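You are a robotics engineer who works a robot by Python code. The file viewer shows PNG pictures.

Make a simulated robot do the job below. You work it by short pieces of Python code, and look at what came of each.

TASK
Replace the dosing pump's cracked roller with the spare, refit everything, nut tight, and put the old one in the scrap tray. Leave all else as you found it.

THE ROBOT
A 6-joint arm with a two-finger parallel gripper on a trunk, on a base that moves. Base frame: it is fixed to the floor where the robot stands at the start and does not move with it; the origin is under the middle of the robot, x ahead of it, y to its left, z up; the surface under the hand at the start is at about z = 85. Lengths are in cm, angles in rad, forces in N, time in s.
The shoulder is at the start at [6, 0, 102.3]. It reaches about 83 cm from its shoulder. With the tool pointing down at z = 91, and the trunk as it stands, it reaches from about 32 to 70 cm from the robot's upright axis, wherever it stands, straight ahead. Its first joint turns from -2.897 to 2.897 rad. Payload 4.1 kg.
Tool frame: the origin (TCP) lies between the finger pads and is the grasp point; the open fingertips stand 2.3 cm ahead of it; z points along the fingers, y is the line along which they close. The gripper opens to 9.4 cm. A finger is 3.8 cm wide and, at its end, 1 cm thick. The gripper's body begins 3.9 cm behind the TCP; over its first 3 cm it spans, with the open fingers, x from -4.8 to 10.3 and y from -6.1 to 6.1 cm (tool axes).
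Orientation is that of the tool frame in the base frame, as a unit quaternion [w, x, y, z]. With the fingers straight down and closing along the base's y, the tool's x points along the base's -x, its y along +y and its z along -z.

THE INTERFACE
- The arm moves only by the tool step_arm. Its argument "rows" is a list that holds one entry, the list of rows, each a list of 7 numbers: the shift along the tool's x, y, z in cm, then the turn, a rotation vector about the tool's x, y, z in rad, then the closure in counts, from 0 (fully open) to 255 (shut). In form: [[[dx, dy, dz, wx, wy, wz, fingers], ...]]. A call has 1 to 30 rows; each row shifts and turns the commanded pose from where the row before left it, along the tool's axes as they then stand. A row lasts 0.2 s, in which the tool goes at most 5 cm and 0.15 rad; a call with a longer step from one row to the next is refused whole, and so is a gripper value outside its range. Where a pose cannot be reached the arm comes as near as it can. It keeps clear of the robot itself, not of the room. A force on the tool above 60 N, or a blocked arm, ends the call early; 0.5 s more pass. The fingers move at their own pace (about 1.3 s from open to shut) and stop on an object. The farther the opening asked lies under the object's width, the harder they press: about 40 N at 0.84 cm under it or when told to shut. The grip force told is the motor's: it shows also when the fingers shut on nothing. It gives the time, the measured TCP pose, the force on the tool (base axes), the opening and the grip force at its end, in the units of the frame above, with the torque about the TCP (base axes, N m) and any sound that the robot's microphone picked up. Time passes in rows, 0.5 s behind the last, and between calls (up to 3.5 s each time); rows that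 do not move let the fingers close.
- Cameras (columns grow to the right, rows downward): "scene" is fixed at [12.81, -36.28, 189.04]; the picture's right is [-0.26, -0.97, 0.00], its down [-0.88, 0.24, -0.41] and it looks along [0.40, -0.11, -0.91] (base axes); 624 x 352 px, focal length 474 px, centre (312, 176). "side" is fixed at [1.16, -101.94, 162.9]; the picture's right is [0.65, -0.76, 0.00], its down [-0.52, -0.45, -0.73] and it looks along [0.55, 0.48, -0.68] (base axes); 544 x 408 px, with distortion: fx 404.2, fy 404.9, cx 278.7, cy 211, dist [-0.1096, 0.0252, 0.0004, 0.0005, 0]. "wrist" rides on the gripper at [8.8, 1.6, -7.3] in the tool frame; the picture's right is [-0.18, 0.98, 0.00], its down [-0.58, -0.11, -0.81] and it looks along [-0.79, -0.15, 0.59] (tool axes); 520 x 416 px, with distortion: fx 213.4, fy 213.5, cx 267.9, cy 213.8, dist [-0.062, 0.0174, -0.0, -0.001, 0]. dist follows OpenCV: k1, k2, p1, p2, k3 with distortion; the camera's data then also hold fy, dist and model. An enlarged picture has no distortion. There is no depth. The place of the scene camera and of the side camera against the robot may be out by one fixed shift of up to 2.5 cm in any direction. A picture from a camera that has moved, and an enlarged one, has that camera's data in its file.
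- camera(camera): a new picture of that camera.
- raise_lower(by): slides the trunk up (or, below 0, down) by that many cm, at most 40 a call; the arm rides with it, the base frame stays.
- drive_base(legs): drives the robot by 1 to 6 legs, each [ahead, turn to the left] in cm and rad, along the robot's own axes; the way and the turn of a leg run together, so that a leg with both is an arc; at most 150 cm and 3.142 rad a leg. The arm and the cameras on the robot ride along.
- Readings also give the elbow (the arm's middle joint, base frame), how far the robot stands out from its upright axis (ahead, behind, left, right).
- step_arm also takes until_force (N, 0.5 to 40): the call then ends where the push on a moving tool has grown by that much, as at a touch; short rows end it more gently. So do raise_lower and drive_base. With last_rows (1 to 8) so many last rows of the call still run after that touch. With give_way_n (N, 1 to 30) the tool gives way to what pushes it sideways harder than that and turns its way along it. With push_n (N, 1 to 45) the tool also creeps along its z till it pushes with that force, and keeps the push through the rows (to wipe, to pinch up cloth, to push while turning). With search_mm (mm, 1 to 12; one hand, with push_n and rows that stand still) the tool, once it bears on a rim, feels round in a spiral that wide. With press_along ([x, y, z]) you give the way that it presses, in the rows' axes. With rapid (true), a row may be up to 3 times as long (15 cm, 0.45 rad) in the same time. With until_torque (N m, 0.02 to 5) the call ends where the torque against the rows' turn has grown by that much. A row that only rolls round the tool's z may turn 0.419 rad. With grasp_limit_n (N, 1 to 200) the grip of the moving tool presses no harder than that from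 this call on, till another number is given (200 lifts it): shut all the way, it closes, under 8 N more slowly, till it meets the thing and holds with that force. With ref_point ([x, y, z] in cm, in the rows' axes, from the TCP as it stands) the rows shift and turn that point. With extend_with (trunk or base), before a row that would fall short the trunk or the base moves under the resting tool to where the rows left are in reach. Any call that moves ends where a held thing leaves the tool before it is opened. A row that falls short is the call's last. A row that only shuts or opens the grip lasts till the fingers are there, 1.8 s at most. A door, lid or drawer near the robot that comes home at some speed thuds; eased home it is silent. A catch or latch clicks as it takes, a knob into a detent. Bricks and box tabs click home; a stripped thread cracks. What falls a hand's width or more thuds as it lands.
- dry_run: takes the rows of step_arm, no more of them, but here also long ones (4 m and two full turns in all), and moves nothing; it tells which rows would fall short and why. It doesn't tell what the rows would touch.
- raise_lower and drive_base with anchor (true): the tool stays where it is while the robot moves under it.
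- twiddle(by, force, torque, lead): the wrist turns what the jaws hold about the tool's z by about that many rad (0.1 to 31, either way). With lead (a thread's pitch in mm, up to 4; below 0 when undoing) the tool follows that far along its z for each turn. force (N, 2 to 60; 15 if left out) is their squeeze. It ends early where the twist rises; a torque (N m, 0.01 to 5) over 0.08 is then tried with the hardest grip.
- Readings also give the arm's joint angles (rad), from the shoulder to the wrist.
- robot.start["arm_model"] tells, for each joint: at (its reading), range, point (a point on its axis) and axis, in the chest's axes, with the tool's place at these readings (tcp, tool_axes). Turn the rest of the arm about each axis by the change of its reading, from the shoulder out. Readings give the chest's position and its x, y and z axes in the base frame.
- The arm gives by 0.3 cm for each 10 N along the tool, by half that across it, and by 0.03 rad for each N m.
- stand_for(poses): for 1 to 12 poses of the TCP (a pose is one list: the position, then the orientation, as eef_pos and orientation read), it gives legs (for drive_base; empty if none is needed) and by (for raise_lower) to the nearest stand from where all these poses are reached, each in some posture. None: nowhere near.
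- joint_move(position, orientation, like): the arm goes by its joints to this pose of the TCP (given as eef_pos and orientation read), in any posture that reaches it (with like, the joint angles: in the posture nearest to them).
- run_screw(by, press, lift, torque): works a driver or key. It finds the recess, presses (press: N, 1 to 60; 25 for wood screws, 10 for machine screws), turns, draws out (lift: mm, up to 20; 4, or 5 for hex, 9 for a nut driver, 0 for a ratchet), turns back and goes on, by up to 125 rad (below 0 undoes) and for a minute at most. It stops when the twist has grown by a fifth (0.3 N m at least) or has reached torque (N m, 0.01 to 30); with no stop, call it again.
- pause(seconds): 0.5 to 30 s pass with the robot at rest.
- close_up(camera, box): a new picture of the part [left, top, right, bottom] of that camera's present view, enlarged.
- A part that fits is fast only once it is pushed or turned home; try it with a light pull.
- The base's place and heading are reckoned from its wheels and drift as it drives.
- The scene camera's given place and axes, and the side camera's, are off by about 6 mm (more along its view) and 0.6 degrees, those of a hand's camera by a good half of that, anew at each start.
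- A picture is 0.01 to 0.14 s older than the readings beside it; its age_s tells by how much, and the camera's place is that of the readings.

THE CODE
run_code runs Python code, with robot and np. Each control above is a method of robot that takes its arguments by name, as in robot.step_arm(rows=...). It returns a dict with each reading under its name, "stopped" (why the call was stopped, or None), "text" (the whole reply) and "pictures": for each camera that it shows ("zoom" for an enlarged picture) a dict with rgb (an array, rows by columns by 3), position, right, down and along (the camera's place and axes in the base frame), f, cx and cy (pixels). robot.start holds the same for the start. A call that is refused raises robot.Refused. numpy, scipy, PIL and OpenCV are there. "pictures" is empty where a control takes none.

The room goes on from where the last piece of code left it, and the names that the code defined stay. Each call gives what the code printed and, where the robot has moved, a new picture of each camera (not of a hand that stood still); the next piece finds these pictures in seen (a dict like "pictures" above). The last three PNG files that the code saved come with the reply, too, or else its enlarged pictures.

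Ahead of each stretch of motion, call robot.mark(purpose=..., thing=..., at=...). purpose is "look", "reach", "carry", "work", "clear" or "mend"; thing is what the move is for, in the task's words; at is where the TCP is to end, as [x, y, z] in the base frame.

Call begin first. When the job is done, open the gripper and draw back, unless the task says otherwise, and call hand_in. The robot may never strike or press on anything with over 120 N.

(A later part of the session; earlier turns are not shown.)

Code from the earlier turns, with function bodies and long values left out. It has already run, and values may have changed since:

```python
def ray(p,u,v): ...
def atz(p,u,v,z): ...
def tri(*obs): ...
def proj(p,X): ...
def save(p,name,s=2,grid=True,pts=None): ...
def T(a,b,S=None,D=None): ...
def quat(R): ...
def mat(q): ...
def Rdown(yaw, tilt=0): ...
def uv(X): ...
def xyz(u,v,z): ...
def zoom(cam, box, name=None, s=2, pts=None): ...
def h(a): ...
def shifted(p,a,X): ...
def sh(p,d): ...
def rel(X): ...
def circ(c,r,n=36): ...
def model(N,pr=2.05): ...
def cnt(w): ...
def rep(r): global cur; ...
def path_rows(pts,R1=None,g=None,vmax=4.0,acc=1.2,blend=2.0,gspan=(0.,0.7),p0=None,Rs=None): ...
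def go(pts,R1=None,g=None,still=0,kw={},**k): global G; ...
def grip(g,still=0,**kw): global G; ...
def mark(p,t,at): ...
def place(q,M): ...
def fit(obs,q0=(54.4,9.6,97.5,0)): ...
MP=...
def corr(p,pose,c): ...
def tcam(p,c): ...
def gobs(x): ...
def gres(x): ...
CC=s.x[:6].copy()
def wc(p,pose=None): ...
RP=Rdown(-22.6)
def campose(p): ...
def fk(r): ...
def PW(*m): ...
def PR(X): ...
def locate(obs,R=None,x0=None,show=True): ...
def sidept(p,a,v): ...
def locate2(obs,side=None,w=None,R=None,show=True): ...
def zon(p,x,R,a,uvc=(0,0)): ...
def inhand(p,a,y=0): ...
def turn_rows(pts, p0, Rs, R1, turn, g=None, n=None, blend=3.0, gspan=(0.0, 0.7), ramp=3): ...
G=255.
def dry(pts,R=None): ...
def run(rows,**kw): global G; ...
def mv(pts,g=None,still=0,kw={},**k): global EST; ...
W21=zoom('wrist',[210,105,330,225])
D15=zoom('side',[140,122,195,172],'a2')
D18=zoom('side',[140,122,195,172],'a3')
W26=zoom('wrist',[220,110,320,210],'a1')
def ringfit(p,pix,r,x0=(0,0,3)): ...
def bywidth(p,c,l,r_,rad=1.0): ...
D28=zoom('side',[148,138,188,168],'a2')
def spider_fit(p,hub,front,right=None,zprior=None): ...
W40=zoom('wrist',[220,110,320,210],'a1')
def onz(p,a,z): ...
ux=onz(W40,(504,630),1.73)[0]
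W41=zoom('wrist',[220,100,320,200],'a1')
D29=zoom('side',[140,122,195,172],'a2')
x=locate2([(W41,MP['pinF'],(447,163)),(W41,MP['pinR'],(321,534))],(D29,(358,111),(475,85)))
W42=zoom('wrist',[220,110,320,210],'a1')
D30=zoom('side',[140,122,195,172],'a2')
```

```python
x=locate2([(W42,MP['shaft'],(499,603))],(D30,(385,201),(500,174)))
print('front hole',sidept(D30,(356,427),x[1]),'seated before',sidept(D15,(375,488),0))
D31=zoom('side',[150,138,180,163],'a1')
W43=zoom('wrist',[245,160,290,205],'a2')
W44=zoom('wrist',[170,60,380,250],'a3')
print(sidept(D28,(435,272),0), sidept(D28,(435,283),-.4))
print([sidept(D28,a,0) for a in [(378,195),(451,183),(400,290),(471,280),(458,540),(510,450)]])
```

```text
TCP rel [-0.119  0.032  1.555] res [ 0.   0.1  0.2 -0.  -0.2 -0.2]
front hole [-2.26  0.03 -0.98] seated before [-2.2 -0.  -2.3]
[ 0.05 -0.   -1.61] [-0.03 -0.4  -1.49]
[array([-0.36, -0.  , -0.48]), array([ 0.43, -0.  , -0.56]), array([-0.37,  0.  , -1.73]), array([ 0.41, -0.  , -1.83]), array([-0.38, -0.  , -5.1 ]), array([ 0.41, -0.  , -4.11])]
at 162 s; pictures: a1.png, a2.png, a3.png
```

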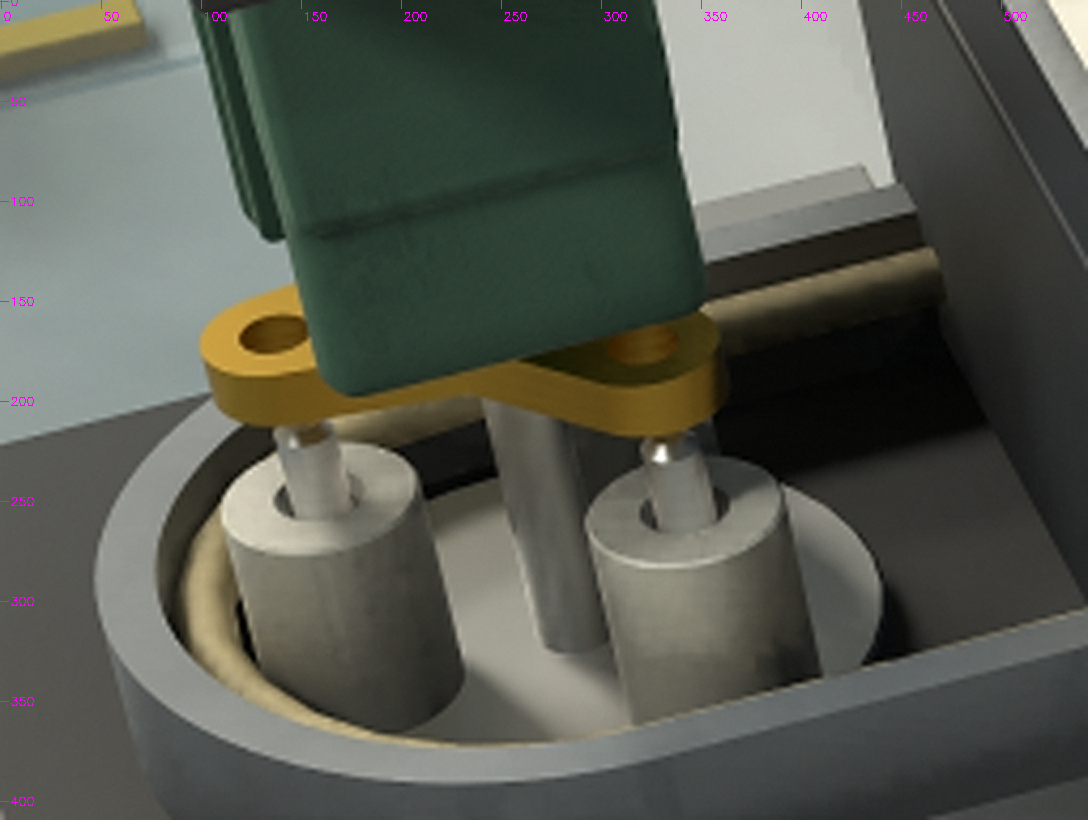

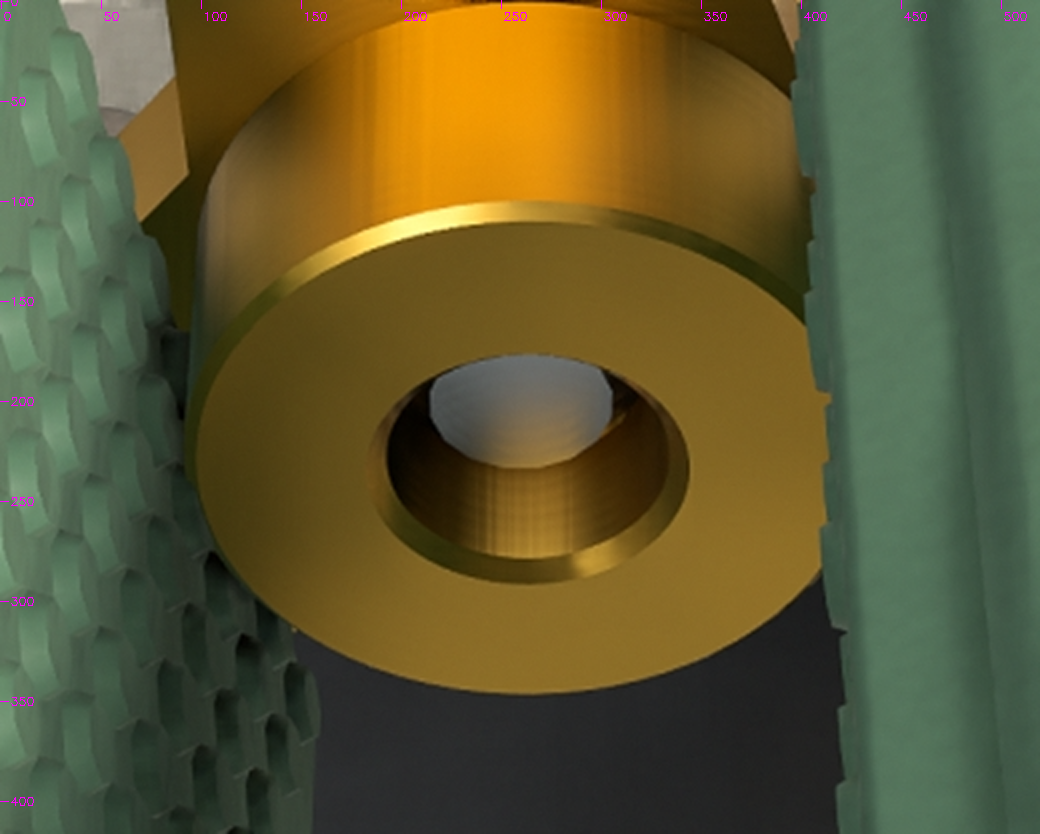

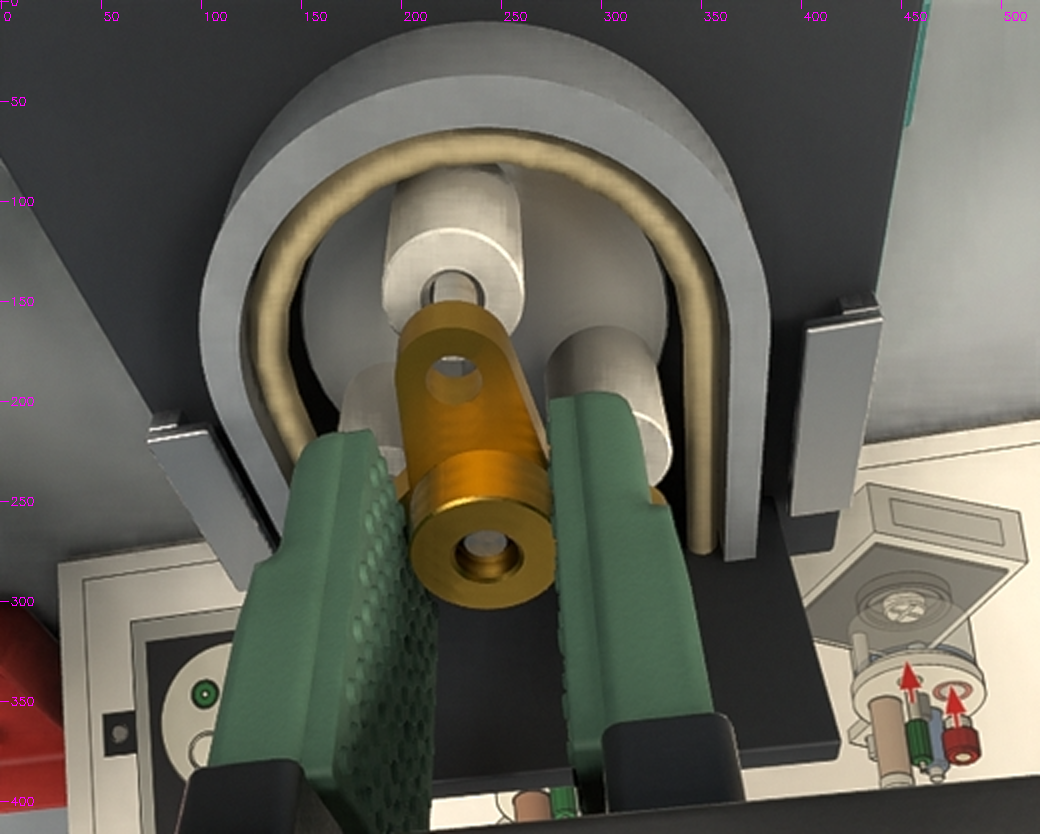

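```python
EST=PW(-.12,0.03,1.55)
mark('carry','pump spider',PW(-.06,0,.22))
r=mv([(-.06,0.01,1.52),(-.06,0.02,0.0)],vmax=.18,acc=.07,blend=.05,kw=dict(until_force=8))
W42=zoom('wrist',[220,110,320,210],'a1')
D30=zoom('side',[140,122,195,172],'a2')
```

```text
t 164.6 uvz [54.59 11.23 97.98] rot(deg) [-0.07 -0.25 -0.3 ] F [ 1.99 -0.37  5.1 ] T [-0.05 -0.11  0.  ] w 2.12 gf 18.9 trunk 2.7 stop None
   > joints allow a turn about the tool's z of: [2.094, -3.84]
   est [-0.06  0.02  0.  ] read [-0.11 -0.03  0.13]
at 165 s; pictures: scene, wrist, side, a1.png, a2.png
```

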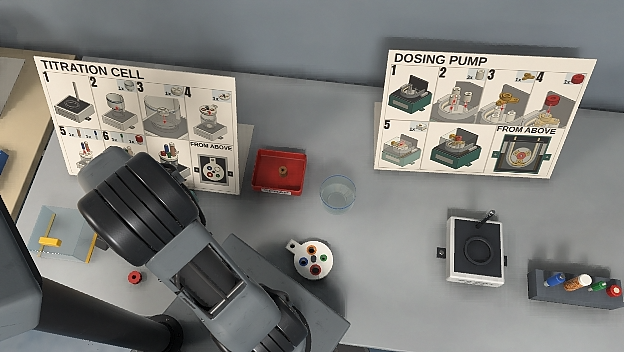

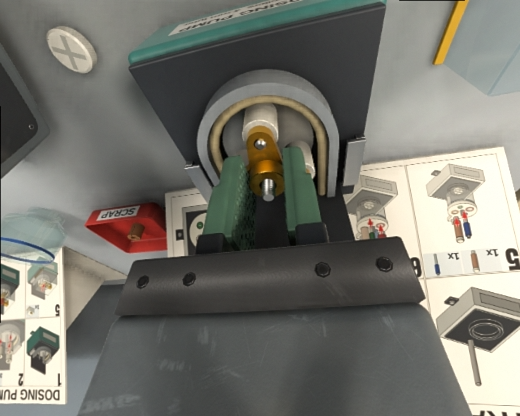

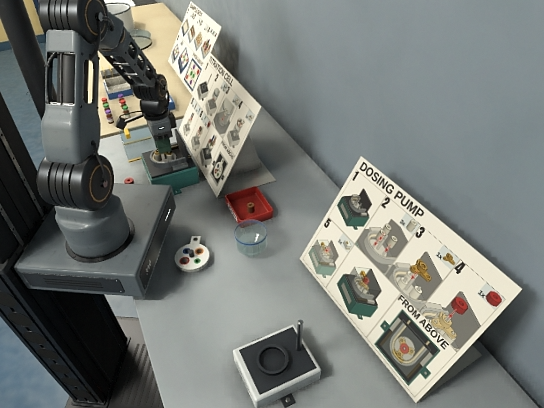

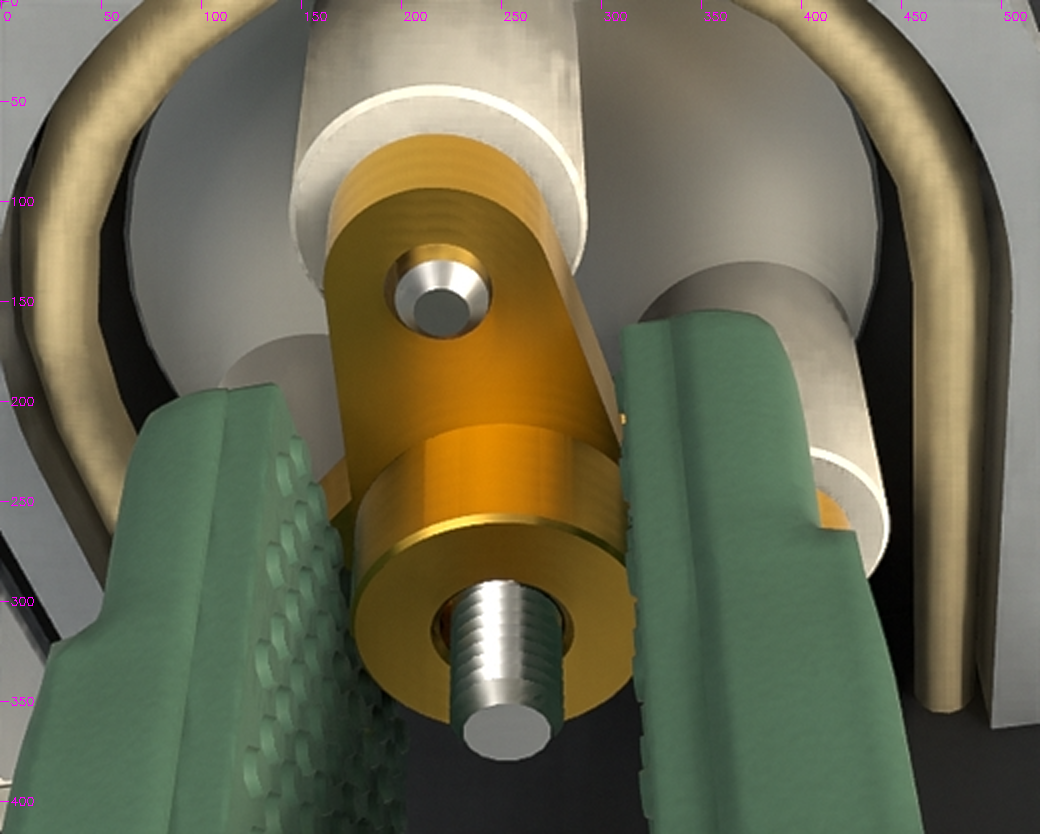

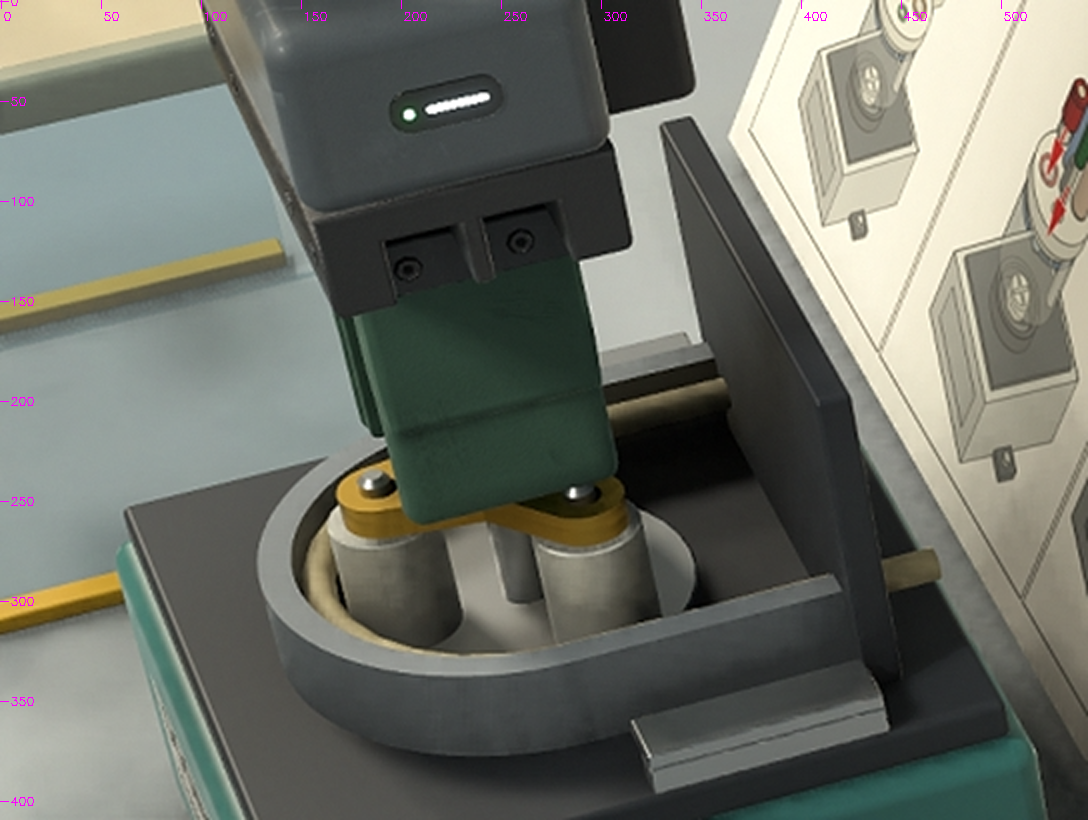

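```python
mark('clear','pump spider',PW(-.06,0,3.5))
r=run([[0,0,-.15,0,0,0,G],[0,0,0,0,0,0,cnt(3.3)]]); EST=PW(-.06,0.0,.17)
mark('reach','pump nut',PW(-12.22,2.66,-8.4))
r=mv([(-.06,0,4.2),(-12.22,2.66,3),(-12.22,2.66,-8.4)],g=cnt(3.9),gspan=(.1,.6),blend=2.5,acc=.7,still=1)
W45=zoom('wrist',[210,105,330,225],'a1')
D32=zoom('side',[148,138,188,168],'a2')
```

```text
t 165.9 uvz [54.69 11.1  98.02] rot(deg) [-0.05 -0.36 -0.3 ] F [-0.47 -0.95  3.9 ] T [ 0.08 -0.    0.01] w 3.33 gf 0.1 trunk 2.7 stop None
   > joints allow a turn about the tool's z of: [2.094, -3.84]
t 168.9 uvz [42.74 13.89 89.33] rot(deg) [-0.09 -0.13 -0.3 ] F [ 0.08 -0.19  1.  ] T [ 0.   -0.01 -0.01] w 3.72 gf 0.1 trunk 2.7 stop None
   > joints allow a turn about the tool's z of: [1.745, -4.189]
   est [-12.22   2.66  -8.4 ] read [-11.98   2.57  -8.52]
at 169 s; pictures: scene, wrist, side, a1.png, a2.png
```

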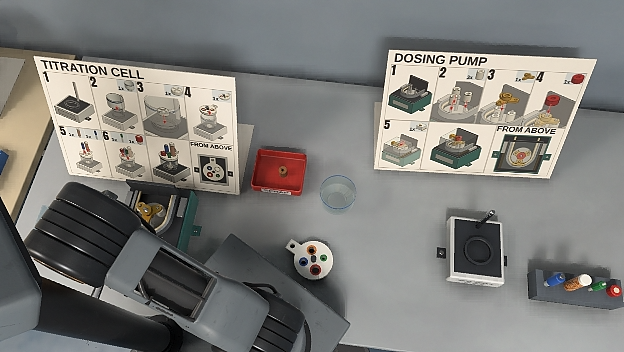

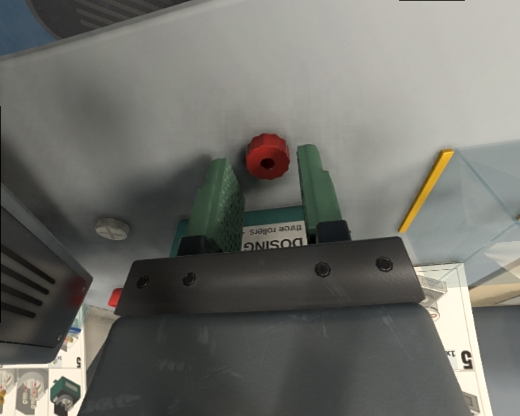

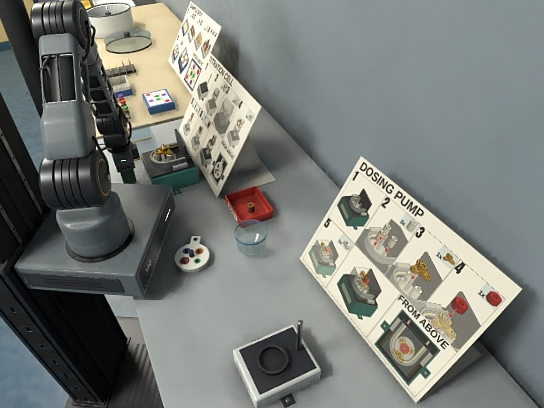

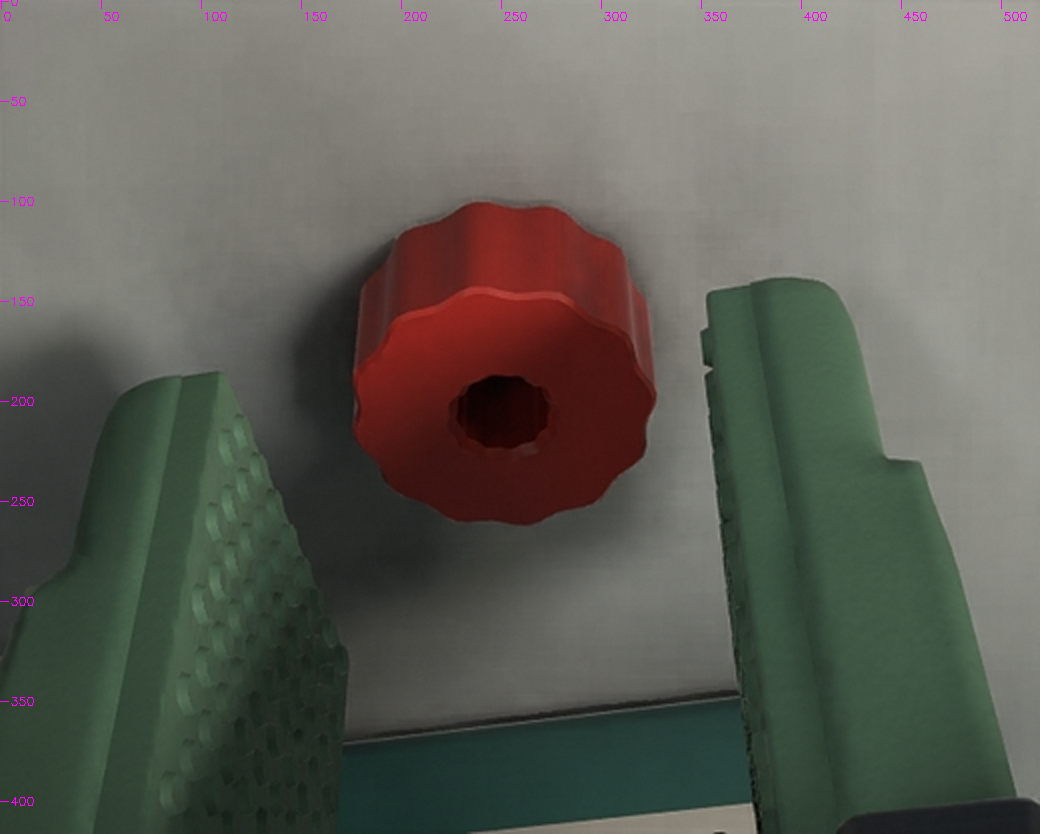

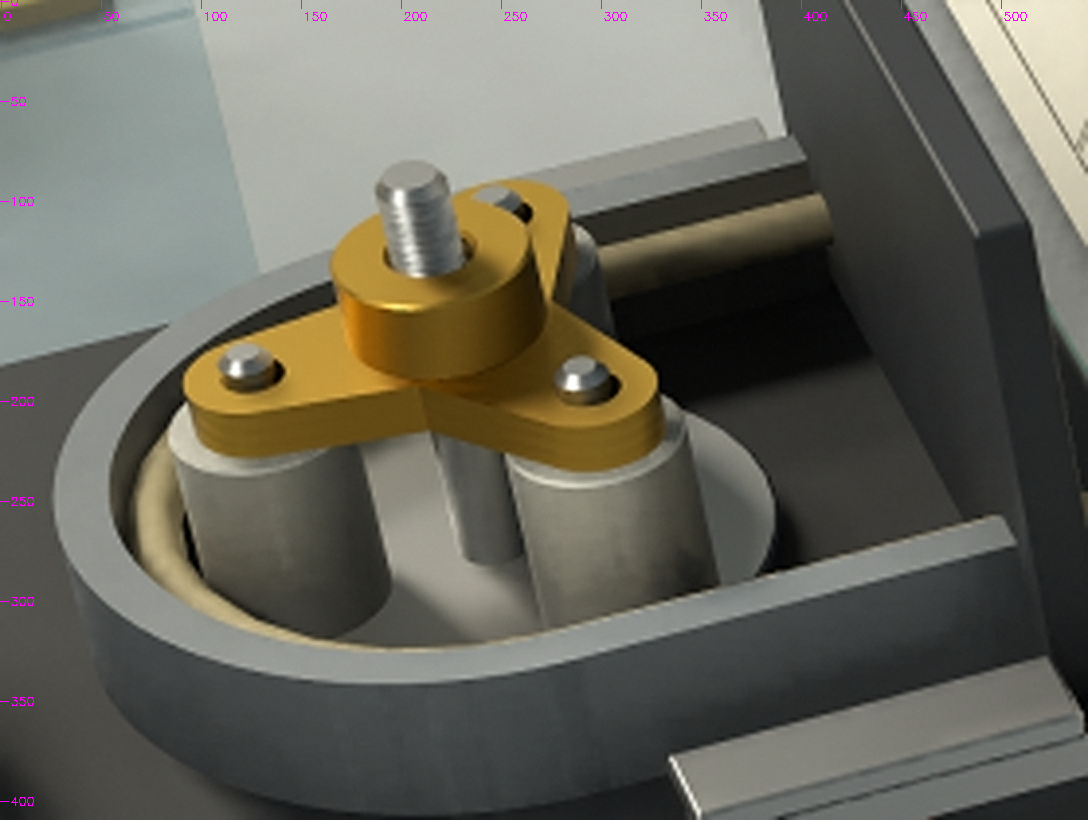

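```python
print(bywidth(W21,(507,578),(349,595),(668,563),1.38),onz(W21,(507,578),1.37))
print(bywidth(W45,(503,416),(353,420),(657,397),1.38),onz(W45,(503,416),3.0))
d=onz(W45,(503,416),3.0); assert abs(d[0])<.45 and abs(d[1])<.3
tg=PR(EST)+np.array([-d[0]*.8,d[1]*.8,-1.72])
mark('reach','pump nut',PW(*tg))
r=mv([tg],g=cnt(3.4),vmax=.5,acc=.25)
W46=zoom('wrist',[210,105,330,225],'a1')
```

```text
[-0.208 -0.009  1.514] [-0.058  0.019  1.37 ]
[0.243 0.045 3.109] [0.334 0.063 3.   ]
t 170.2 uvz [42.34 13.97 87.67] rot(deg) [-0.2  -0.16 -0.3 ] F [0.29 0.34 0.2 ] T [ 0.01 -0.01 -0.03] w 3.45 gf 0.1 trunk 2.7 stop None
   > joints allow a turn about the tool's z of: [1.745, -4.189]
   est [-12.49   2.71 -10.12] read [-12.37   2.66 -10.18]
at 170 s; pictures: scene, wrist, side, a1.png
```

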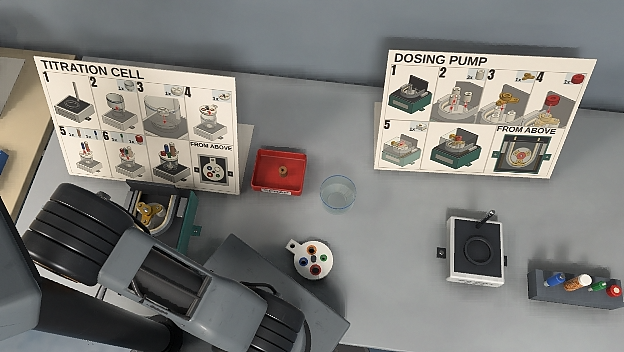

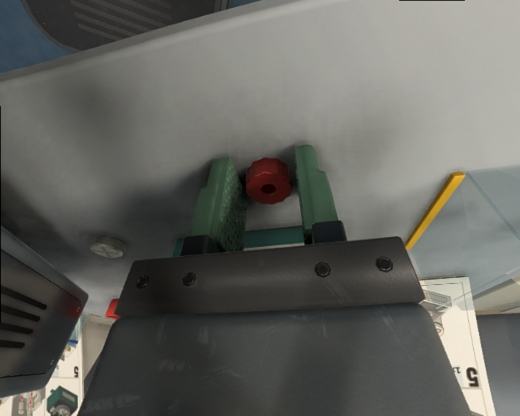

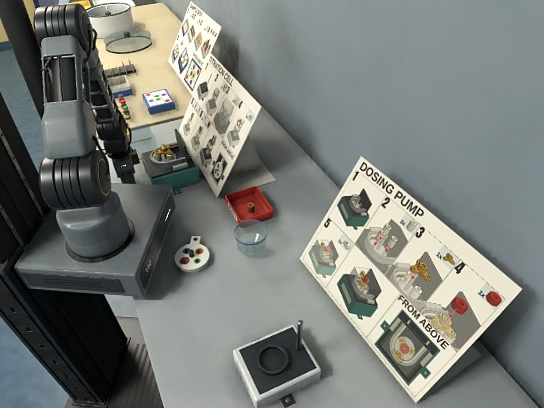

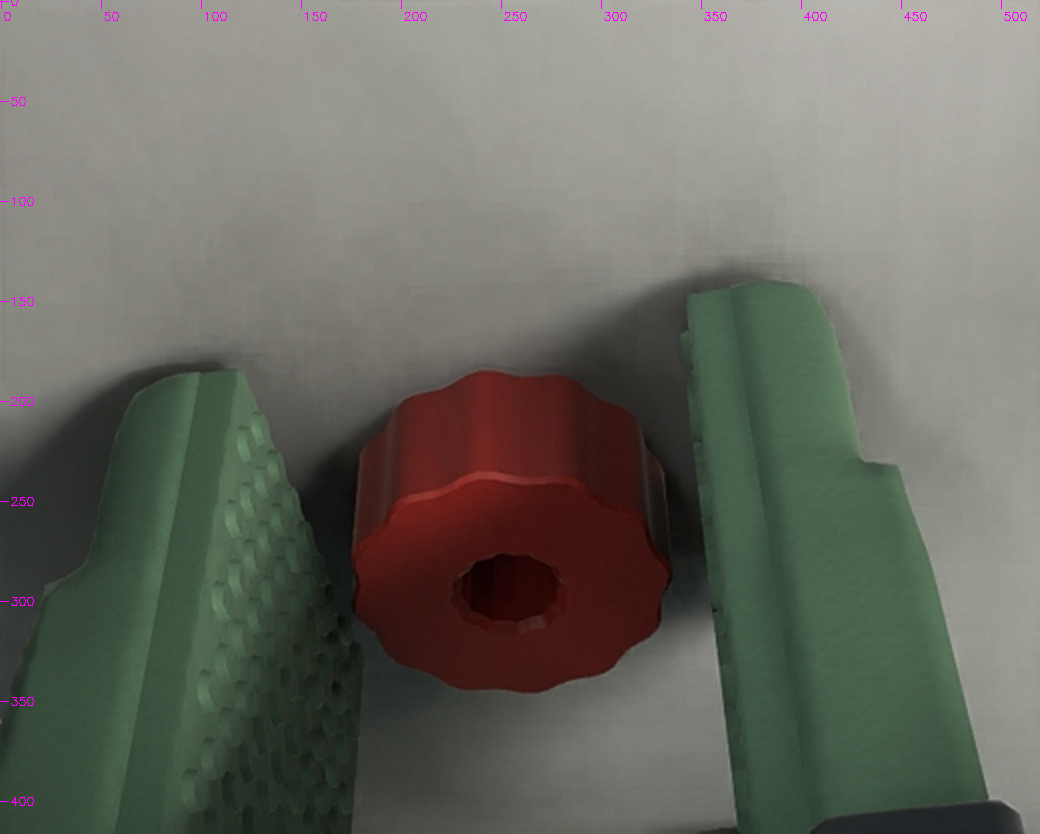

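```python
print(bywidth(W46,(510,594),(351,608),(672,578),1.38),onz(W46,(510,594),1.28))
tg=PR(EST)+np.array([.12,0.01,0])
mark('reach','pump nut',PW(*tg))
rows=path_rows([PW(*tg)],RP,cnt(3.0),p0=EST,Rs=RP)+[[0,0,0,0,0,0,255.]]*2
r=run(rows,grasp_limit_n=20); EST=PW(*tg)
W47=zoom('wrist',[210,105,330,225],'a1')
```

```text
[-0.225  0.013  1.337] [-0.165  0.024  1.28 ]
t 171.4 uvz [42.43 13.98 87.72] rot(deg) [-0.22 -0.04 -0.3 ] F [-0.44 -0.51  1.8 ] T [-0.    0.01  0.01] w 2.65 gf 18.8 trunk 2.7 stop None
   > mean force: [0.06, 0.25, 0.28]
   > joints allow a turn about the tool's z of: [1.745, -4.189]
at 171 s; pictures: scene, wrist, side, a1.png
```

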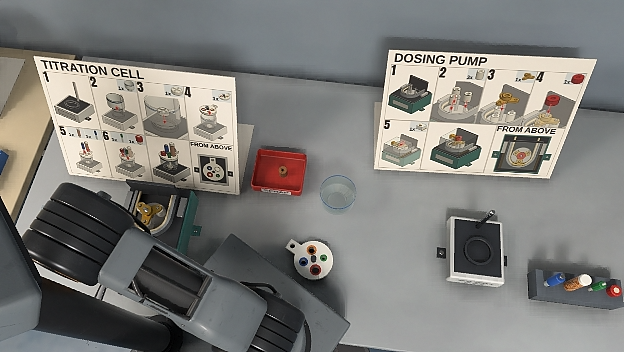

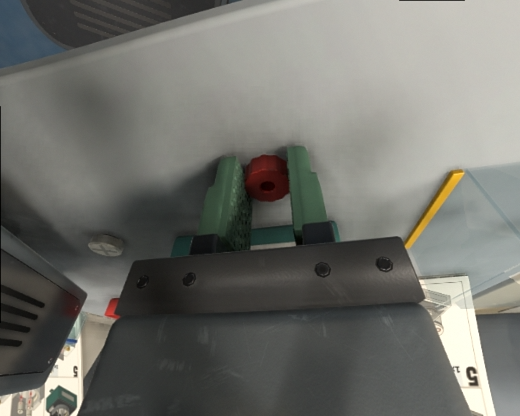

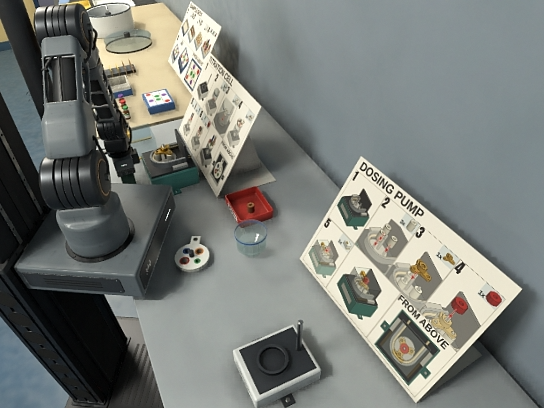

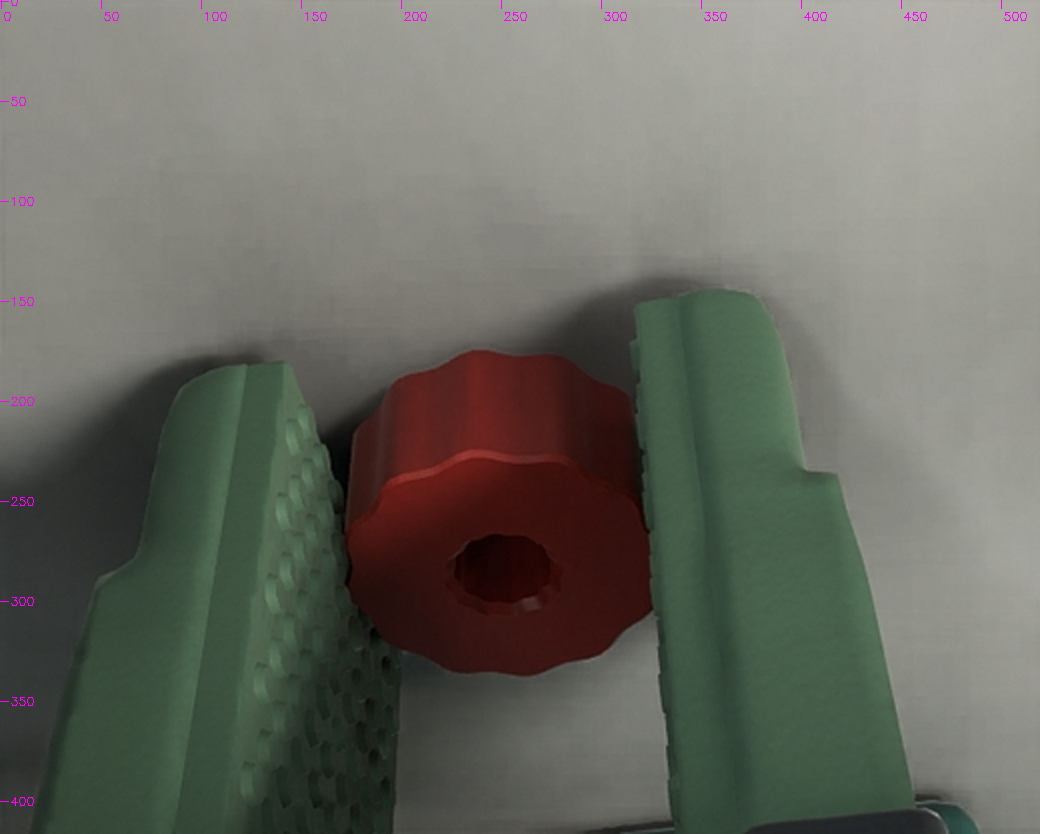

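```python
EST=PW(-12.3,2.69,-10.12)
mark('carry','pump nut',PW(0,0,1.9))
r=mv([(-12.3,2.69,3.5),(-1.5,.3,4.4),(0,0,3.1)],blend=4,acc=.7,still=1)
W48=zoom('wrist',[220,100,320,200],'a1')
D33=zoom('side',[140,122,195,172],'a2')
```

```text
t 174.4 uvz [ 54.65  11.24 101.03] rot(deg) [-0.2  -0.16 -0.3 ] F [-0.54 -0.   -1.1 ] T [-0.01  0.01 -0.03] w 2.65 gf 19.2 trunk 2.7 stop None
   > joints allow a turn about the tool's z of: [2.094, -3.84]
   est [0.  0.  3.1] read [-0.05 -0.01  3.18]
at 174 s; pictures: scene, wrist, side, a1.png, a2.png
```

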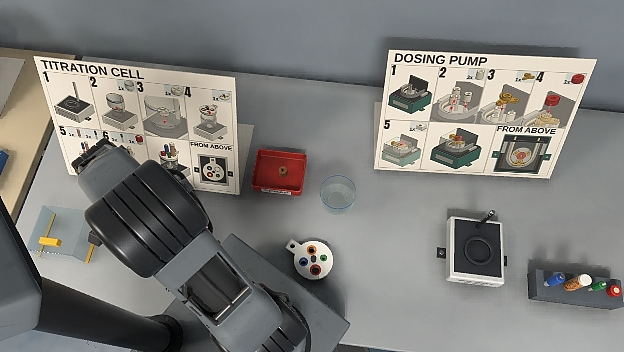

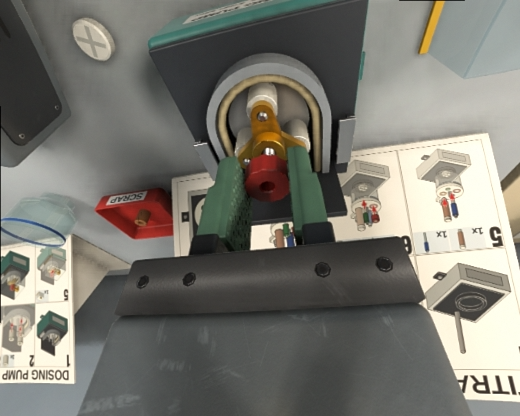

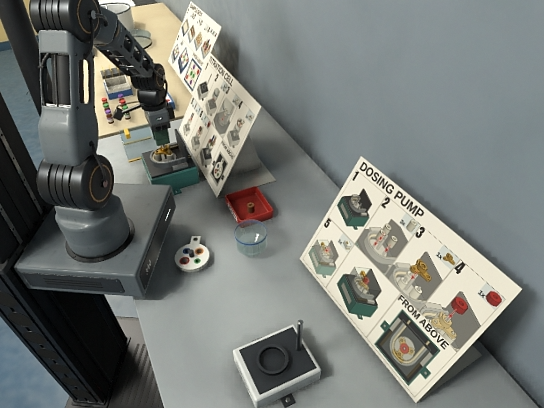

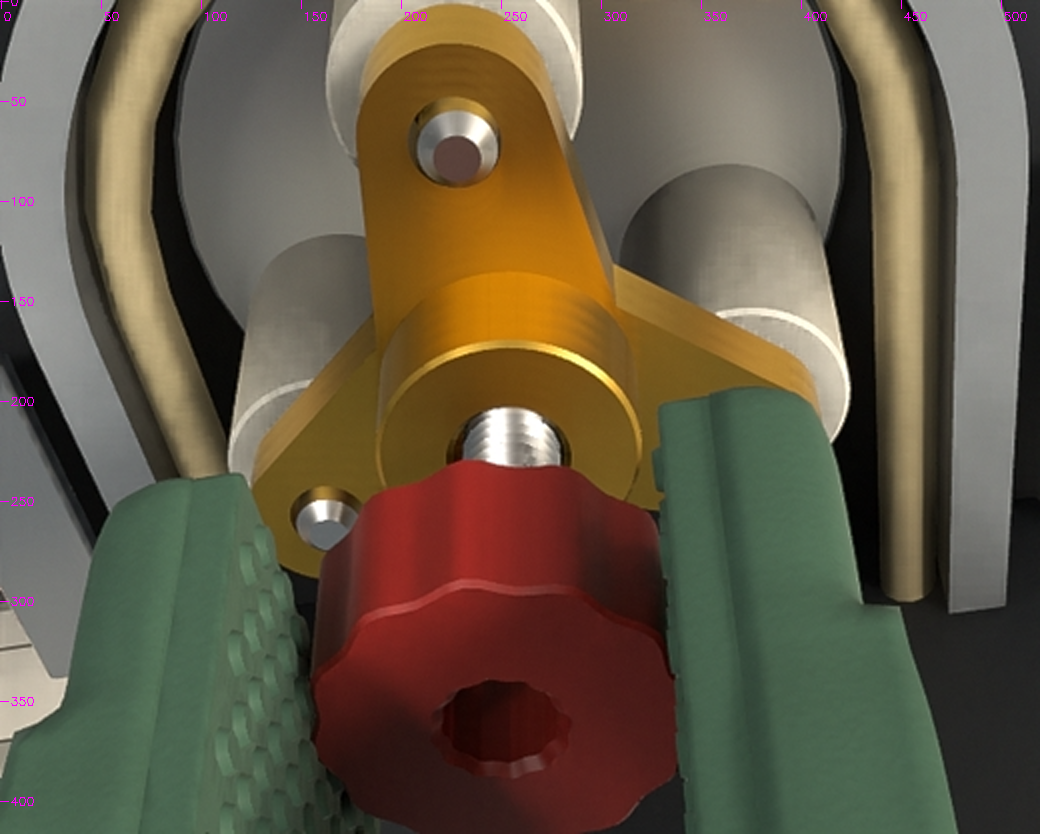

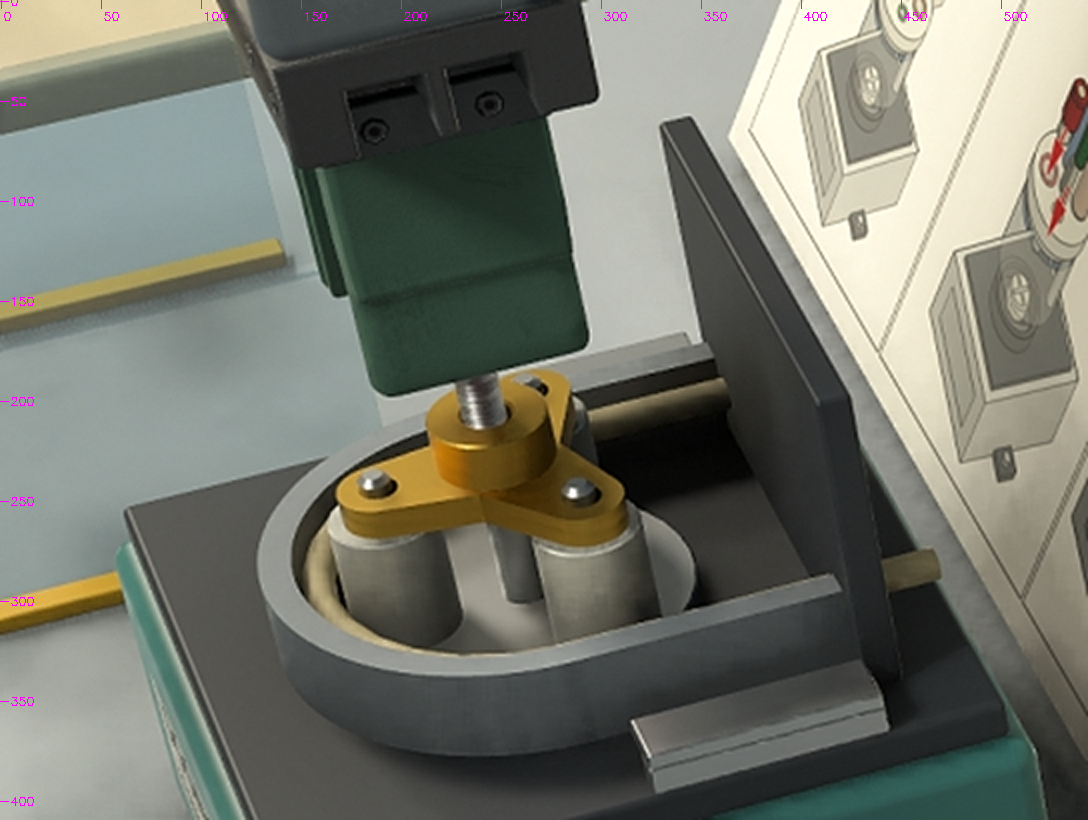

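```python
x=locate2([(W48,MP['pinF'],(457,158)),(W48,MP['pinR'],(327,535))],(D33,(373,131),(489,104)))
assert np.abs(x[:2]).max()<.25
EST=PW(*x)
mark('carry','pump nut',PW(0,0,1.9))
r=mv([(0,0,2.75),(0,0,1.5)],vmax=.18,acc=.1,blend=.1,kw=dict(until_force=5))
W49=zoom('wrist',[220,110,320,210],'a1')
D34=zoom('side',[140,122,195,172],'a2')
```

```text
TCP rel [-0.082 -0.08   3.168] res [-0.3  0.4  0.5  0.   0.2 -0.3  0.1 -0.5]
t 176.6 uvz [ 54.83  11.43 100.01] rot(deg) [-0.2  -0.16 -0.3 ] F [-0.81  1.18  1.3 ] T [-0.    0.01  0.01] w 2.65 gf 18.6 trunk 2.7 stop stopped in row 9: the force on the tool changed by as much as was asked; the commanded pose now lies on the row's line, as far along as the tool got
   > joints allow a turn about the tool's z of: [2.094, -3.84]
   > stopped in row 9: the force on the tool changed by as much as was asked; the commanded pose now lies on the row's line, as far along as the tool got
   est [0.13 0.18 2.16] read [0.13 0.18 2.16]
at 177 s; pictures: scene, wrist, side, a1.png, a2.png
```

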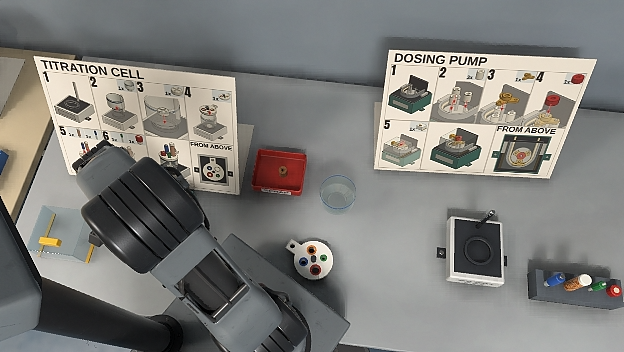

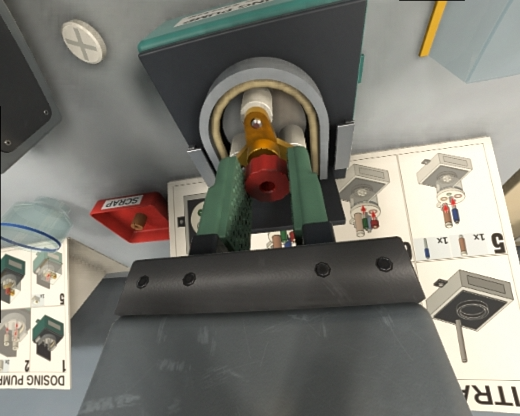

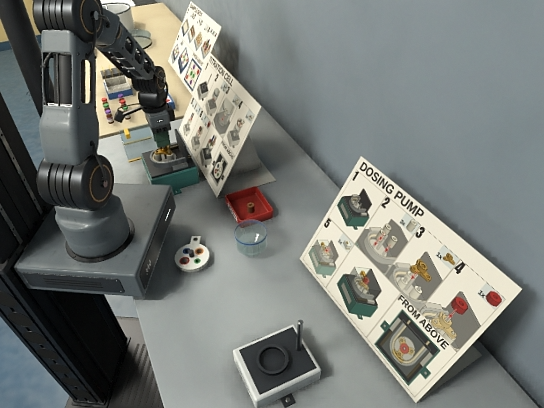

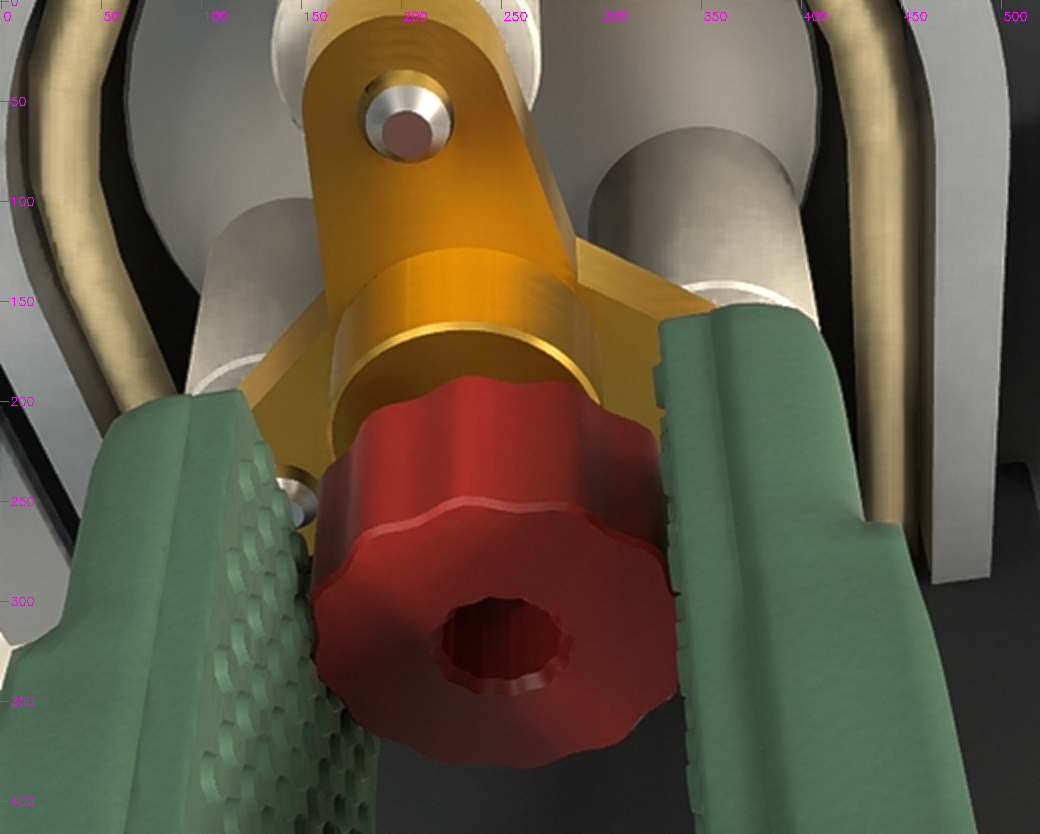

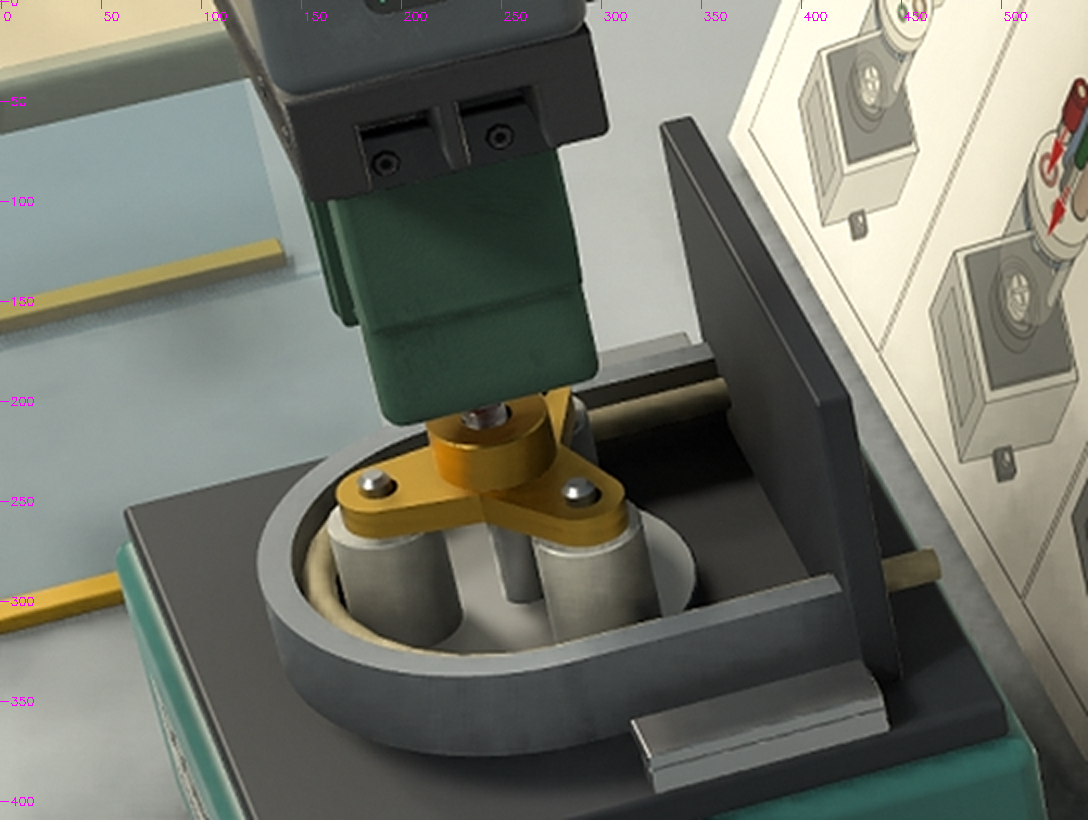

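```python
x=locate2([(W49,MP['pinF'],(406,134))],(D34,(385,163),(500,136)))
assert np.abs(x[:2]).max()<.35
EST=PW(x[0]*.75,x[1]*.75,x[2])
mark('carry','pump nut',PW(0,0,1.9))
r=mv([(0,0,x[2]-.02),(0,0,1.5)],vmax=.1,acc=.1,blend=.05,kw=dict(until_force=5))
W49=zoom('wrist',[220,110,320,210],'a1')
D34=zoom('side',[140,122,195,172],'a2')
```

```text
TCP rel [0.021 0.252 2.299] res [ 0.   0.1  0.1 -0.1 -0.  -0.2]
t 178.8 uvz [54.69 11.23 99.61] rot(deg) [-0.09 -0.13 -0.3 ] F [-1.06  2.59 -0.3 ] T [ 0.04  0.03 -0.01] w 2.65 gf 18.9 trunk 2.7 stop stopped in row 9: the force on the tool changed by as much as was asked; the commanded pose now lies on the row's line, as far along as the tool got
   > joints allow a turn about the tool's z of: [2.094, -3.84]
   > stopped in row 9: the force on the tool changed by as much as was asked; the commanded pose now lies on the row's line, as far along as the tool got
   est [-0.01 -0.02  1.76] read [-0.01 -0.02  1.76]
at 179 s; pictures: scene, wrist, side, a1.png, a2.png
```

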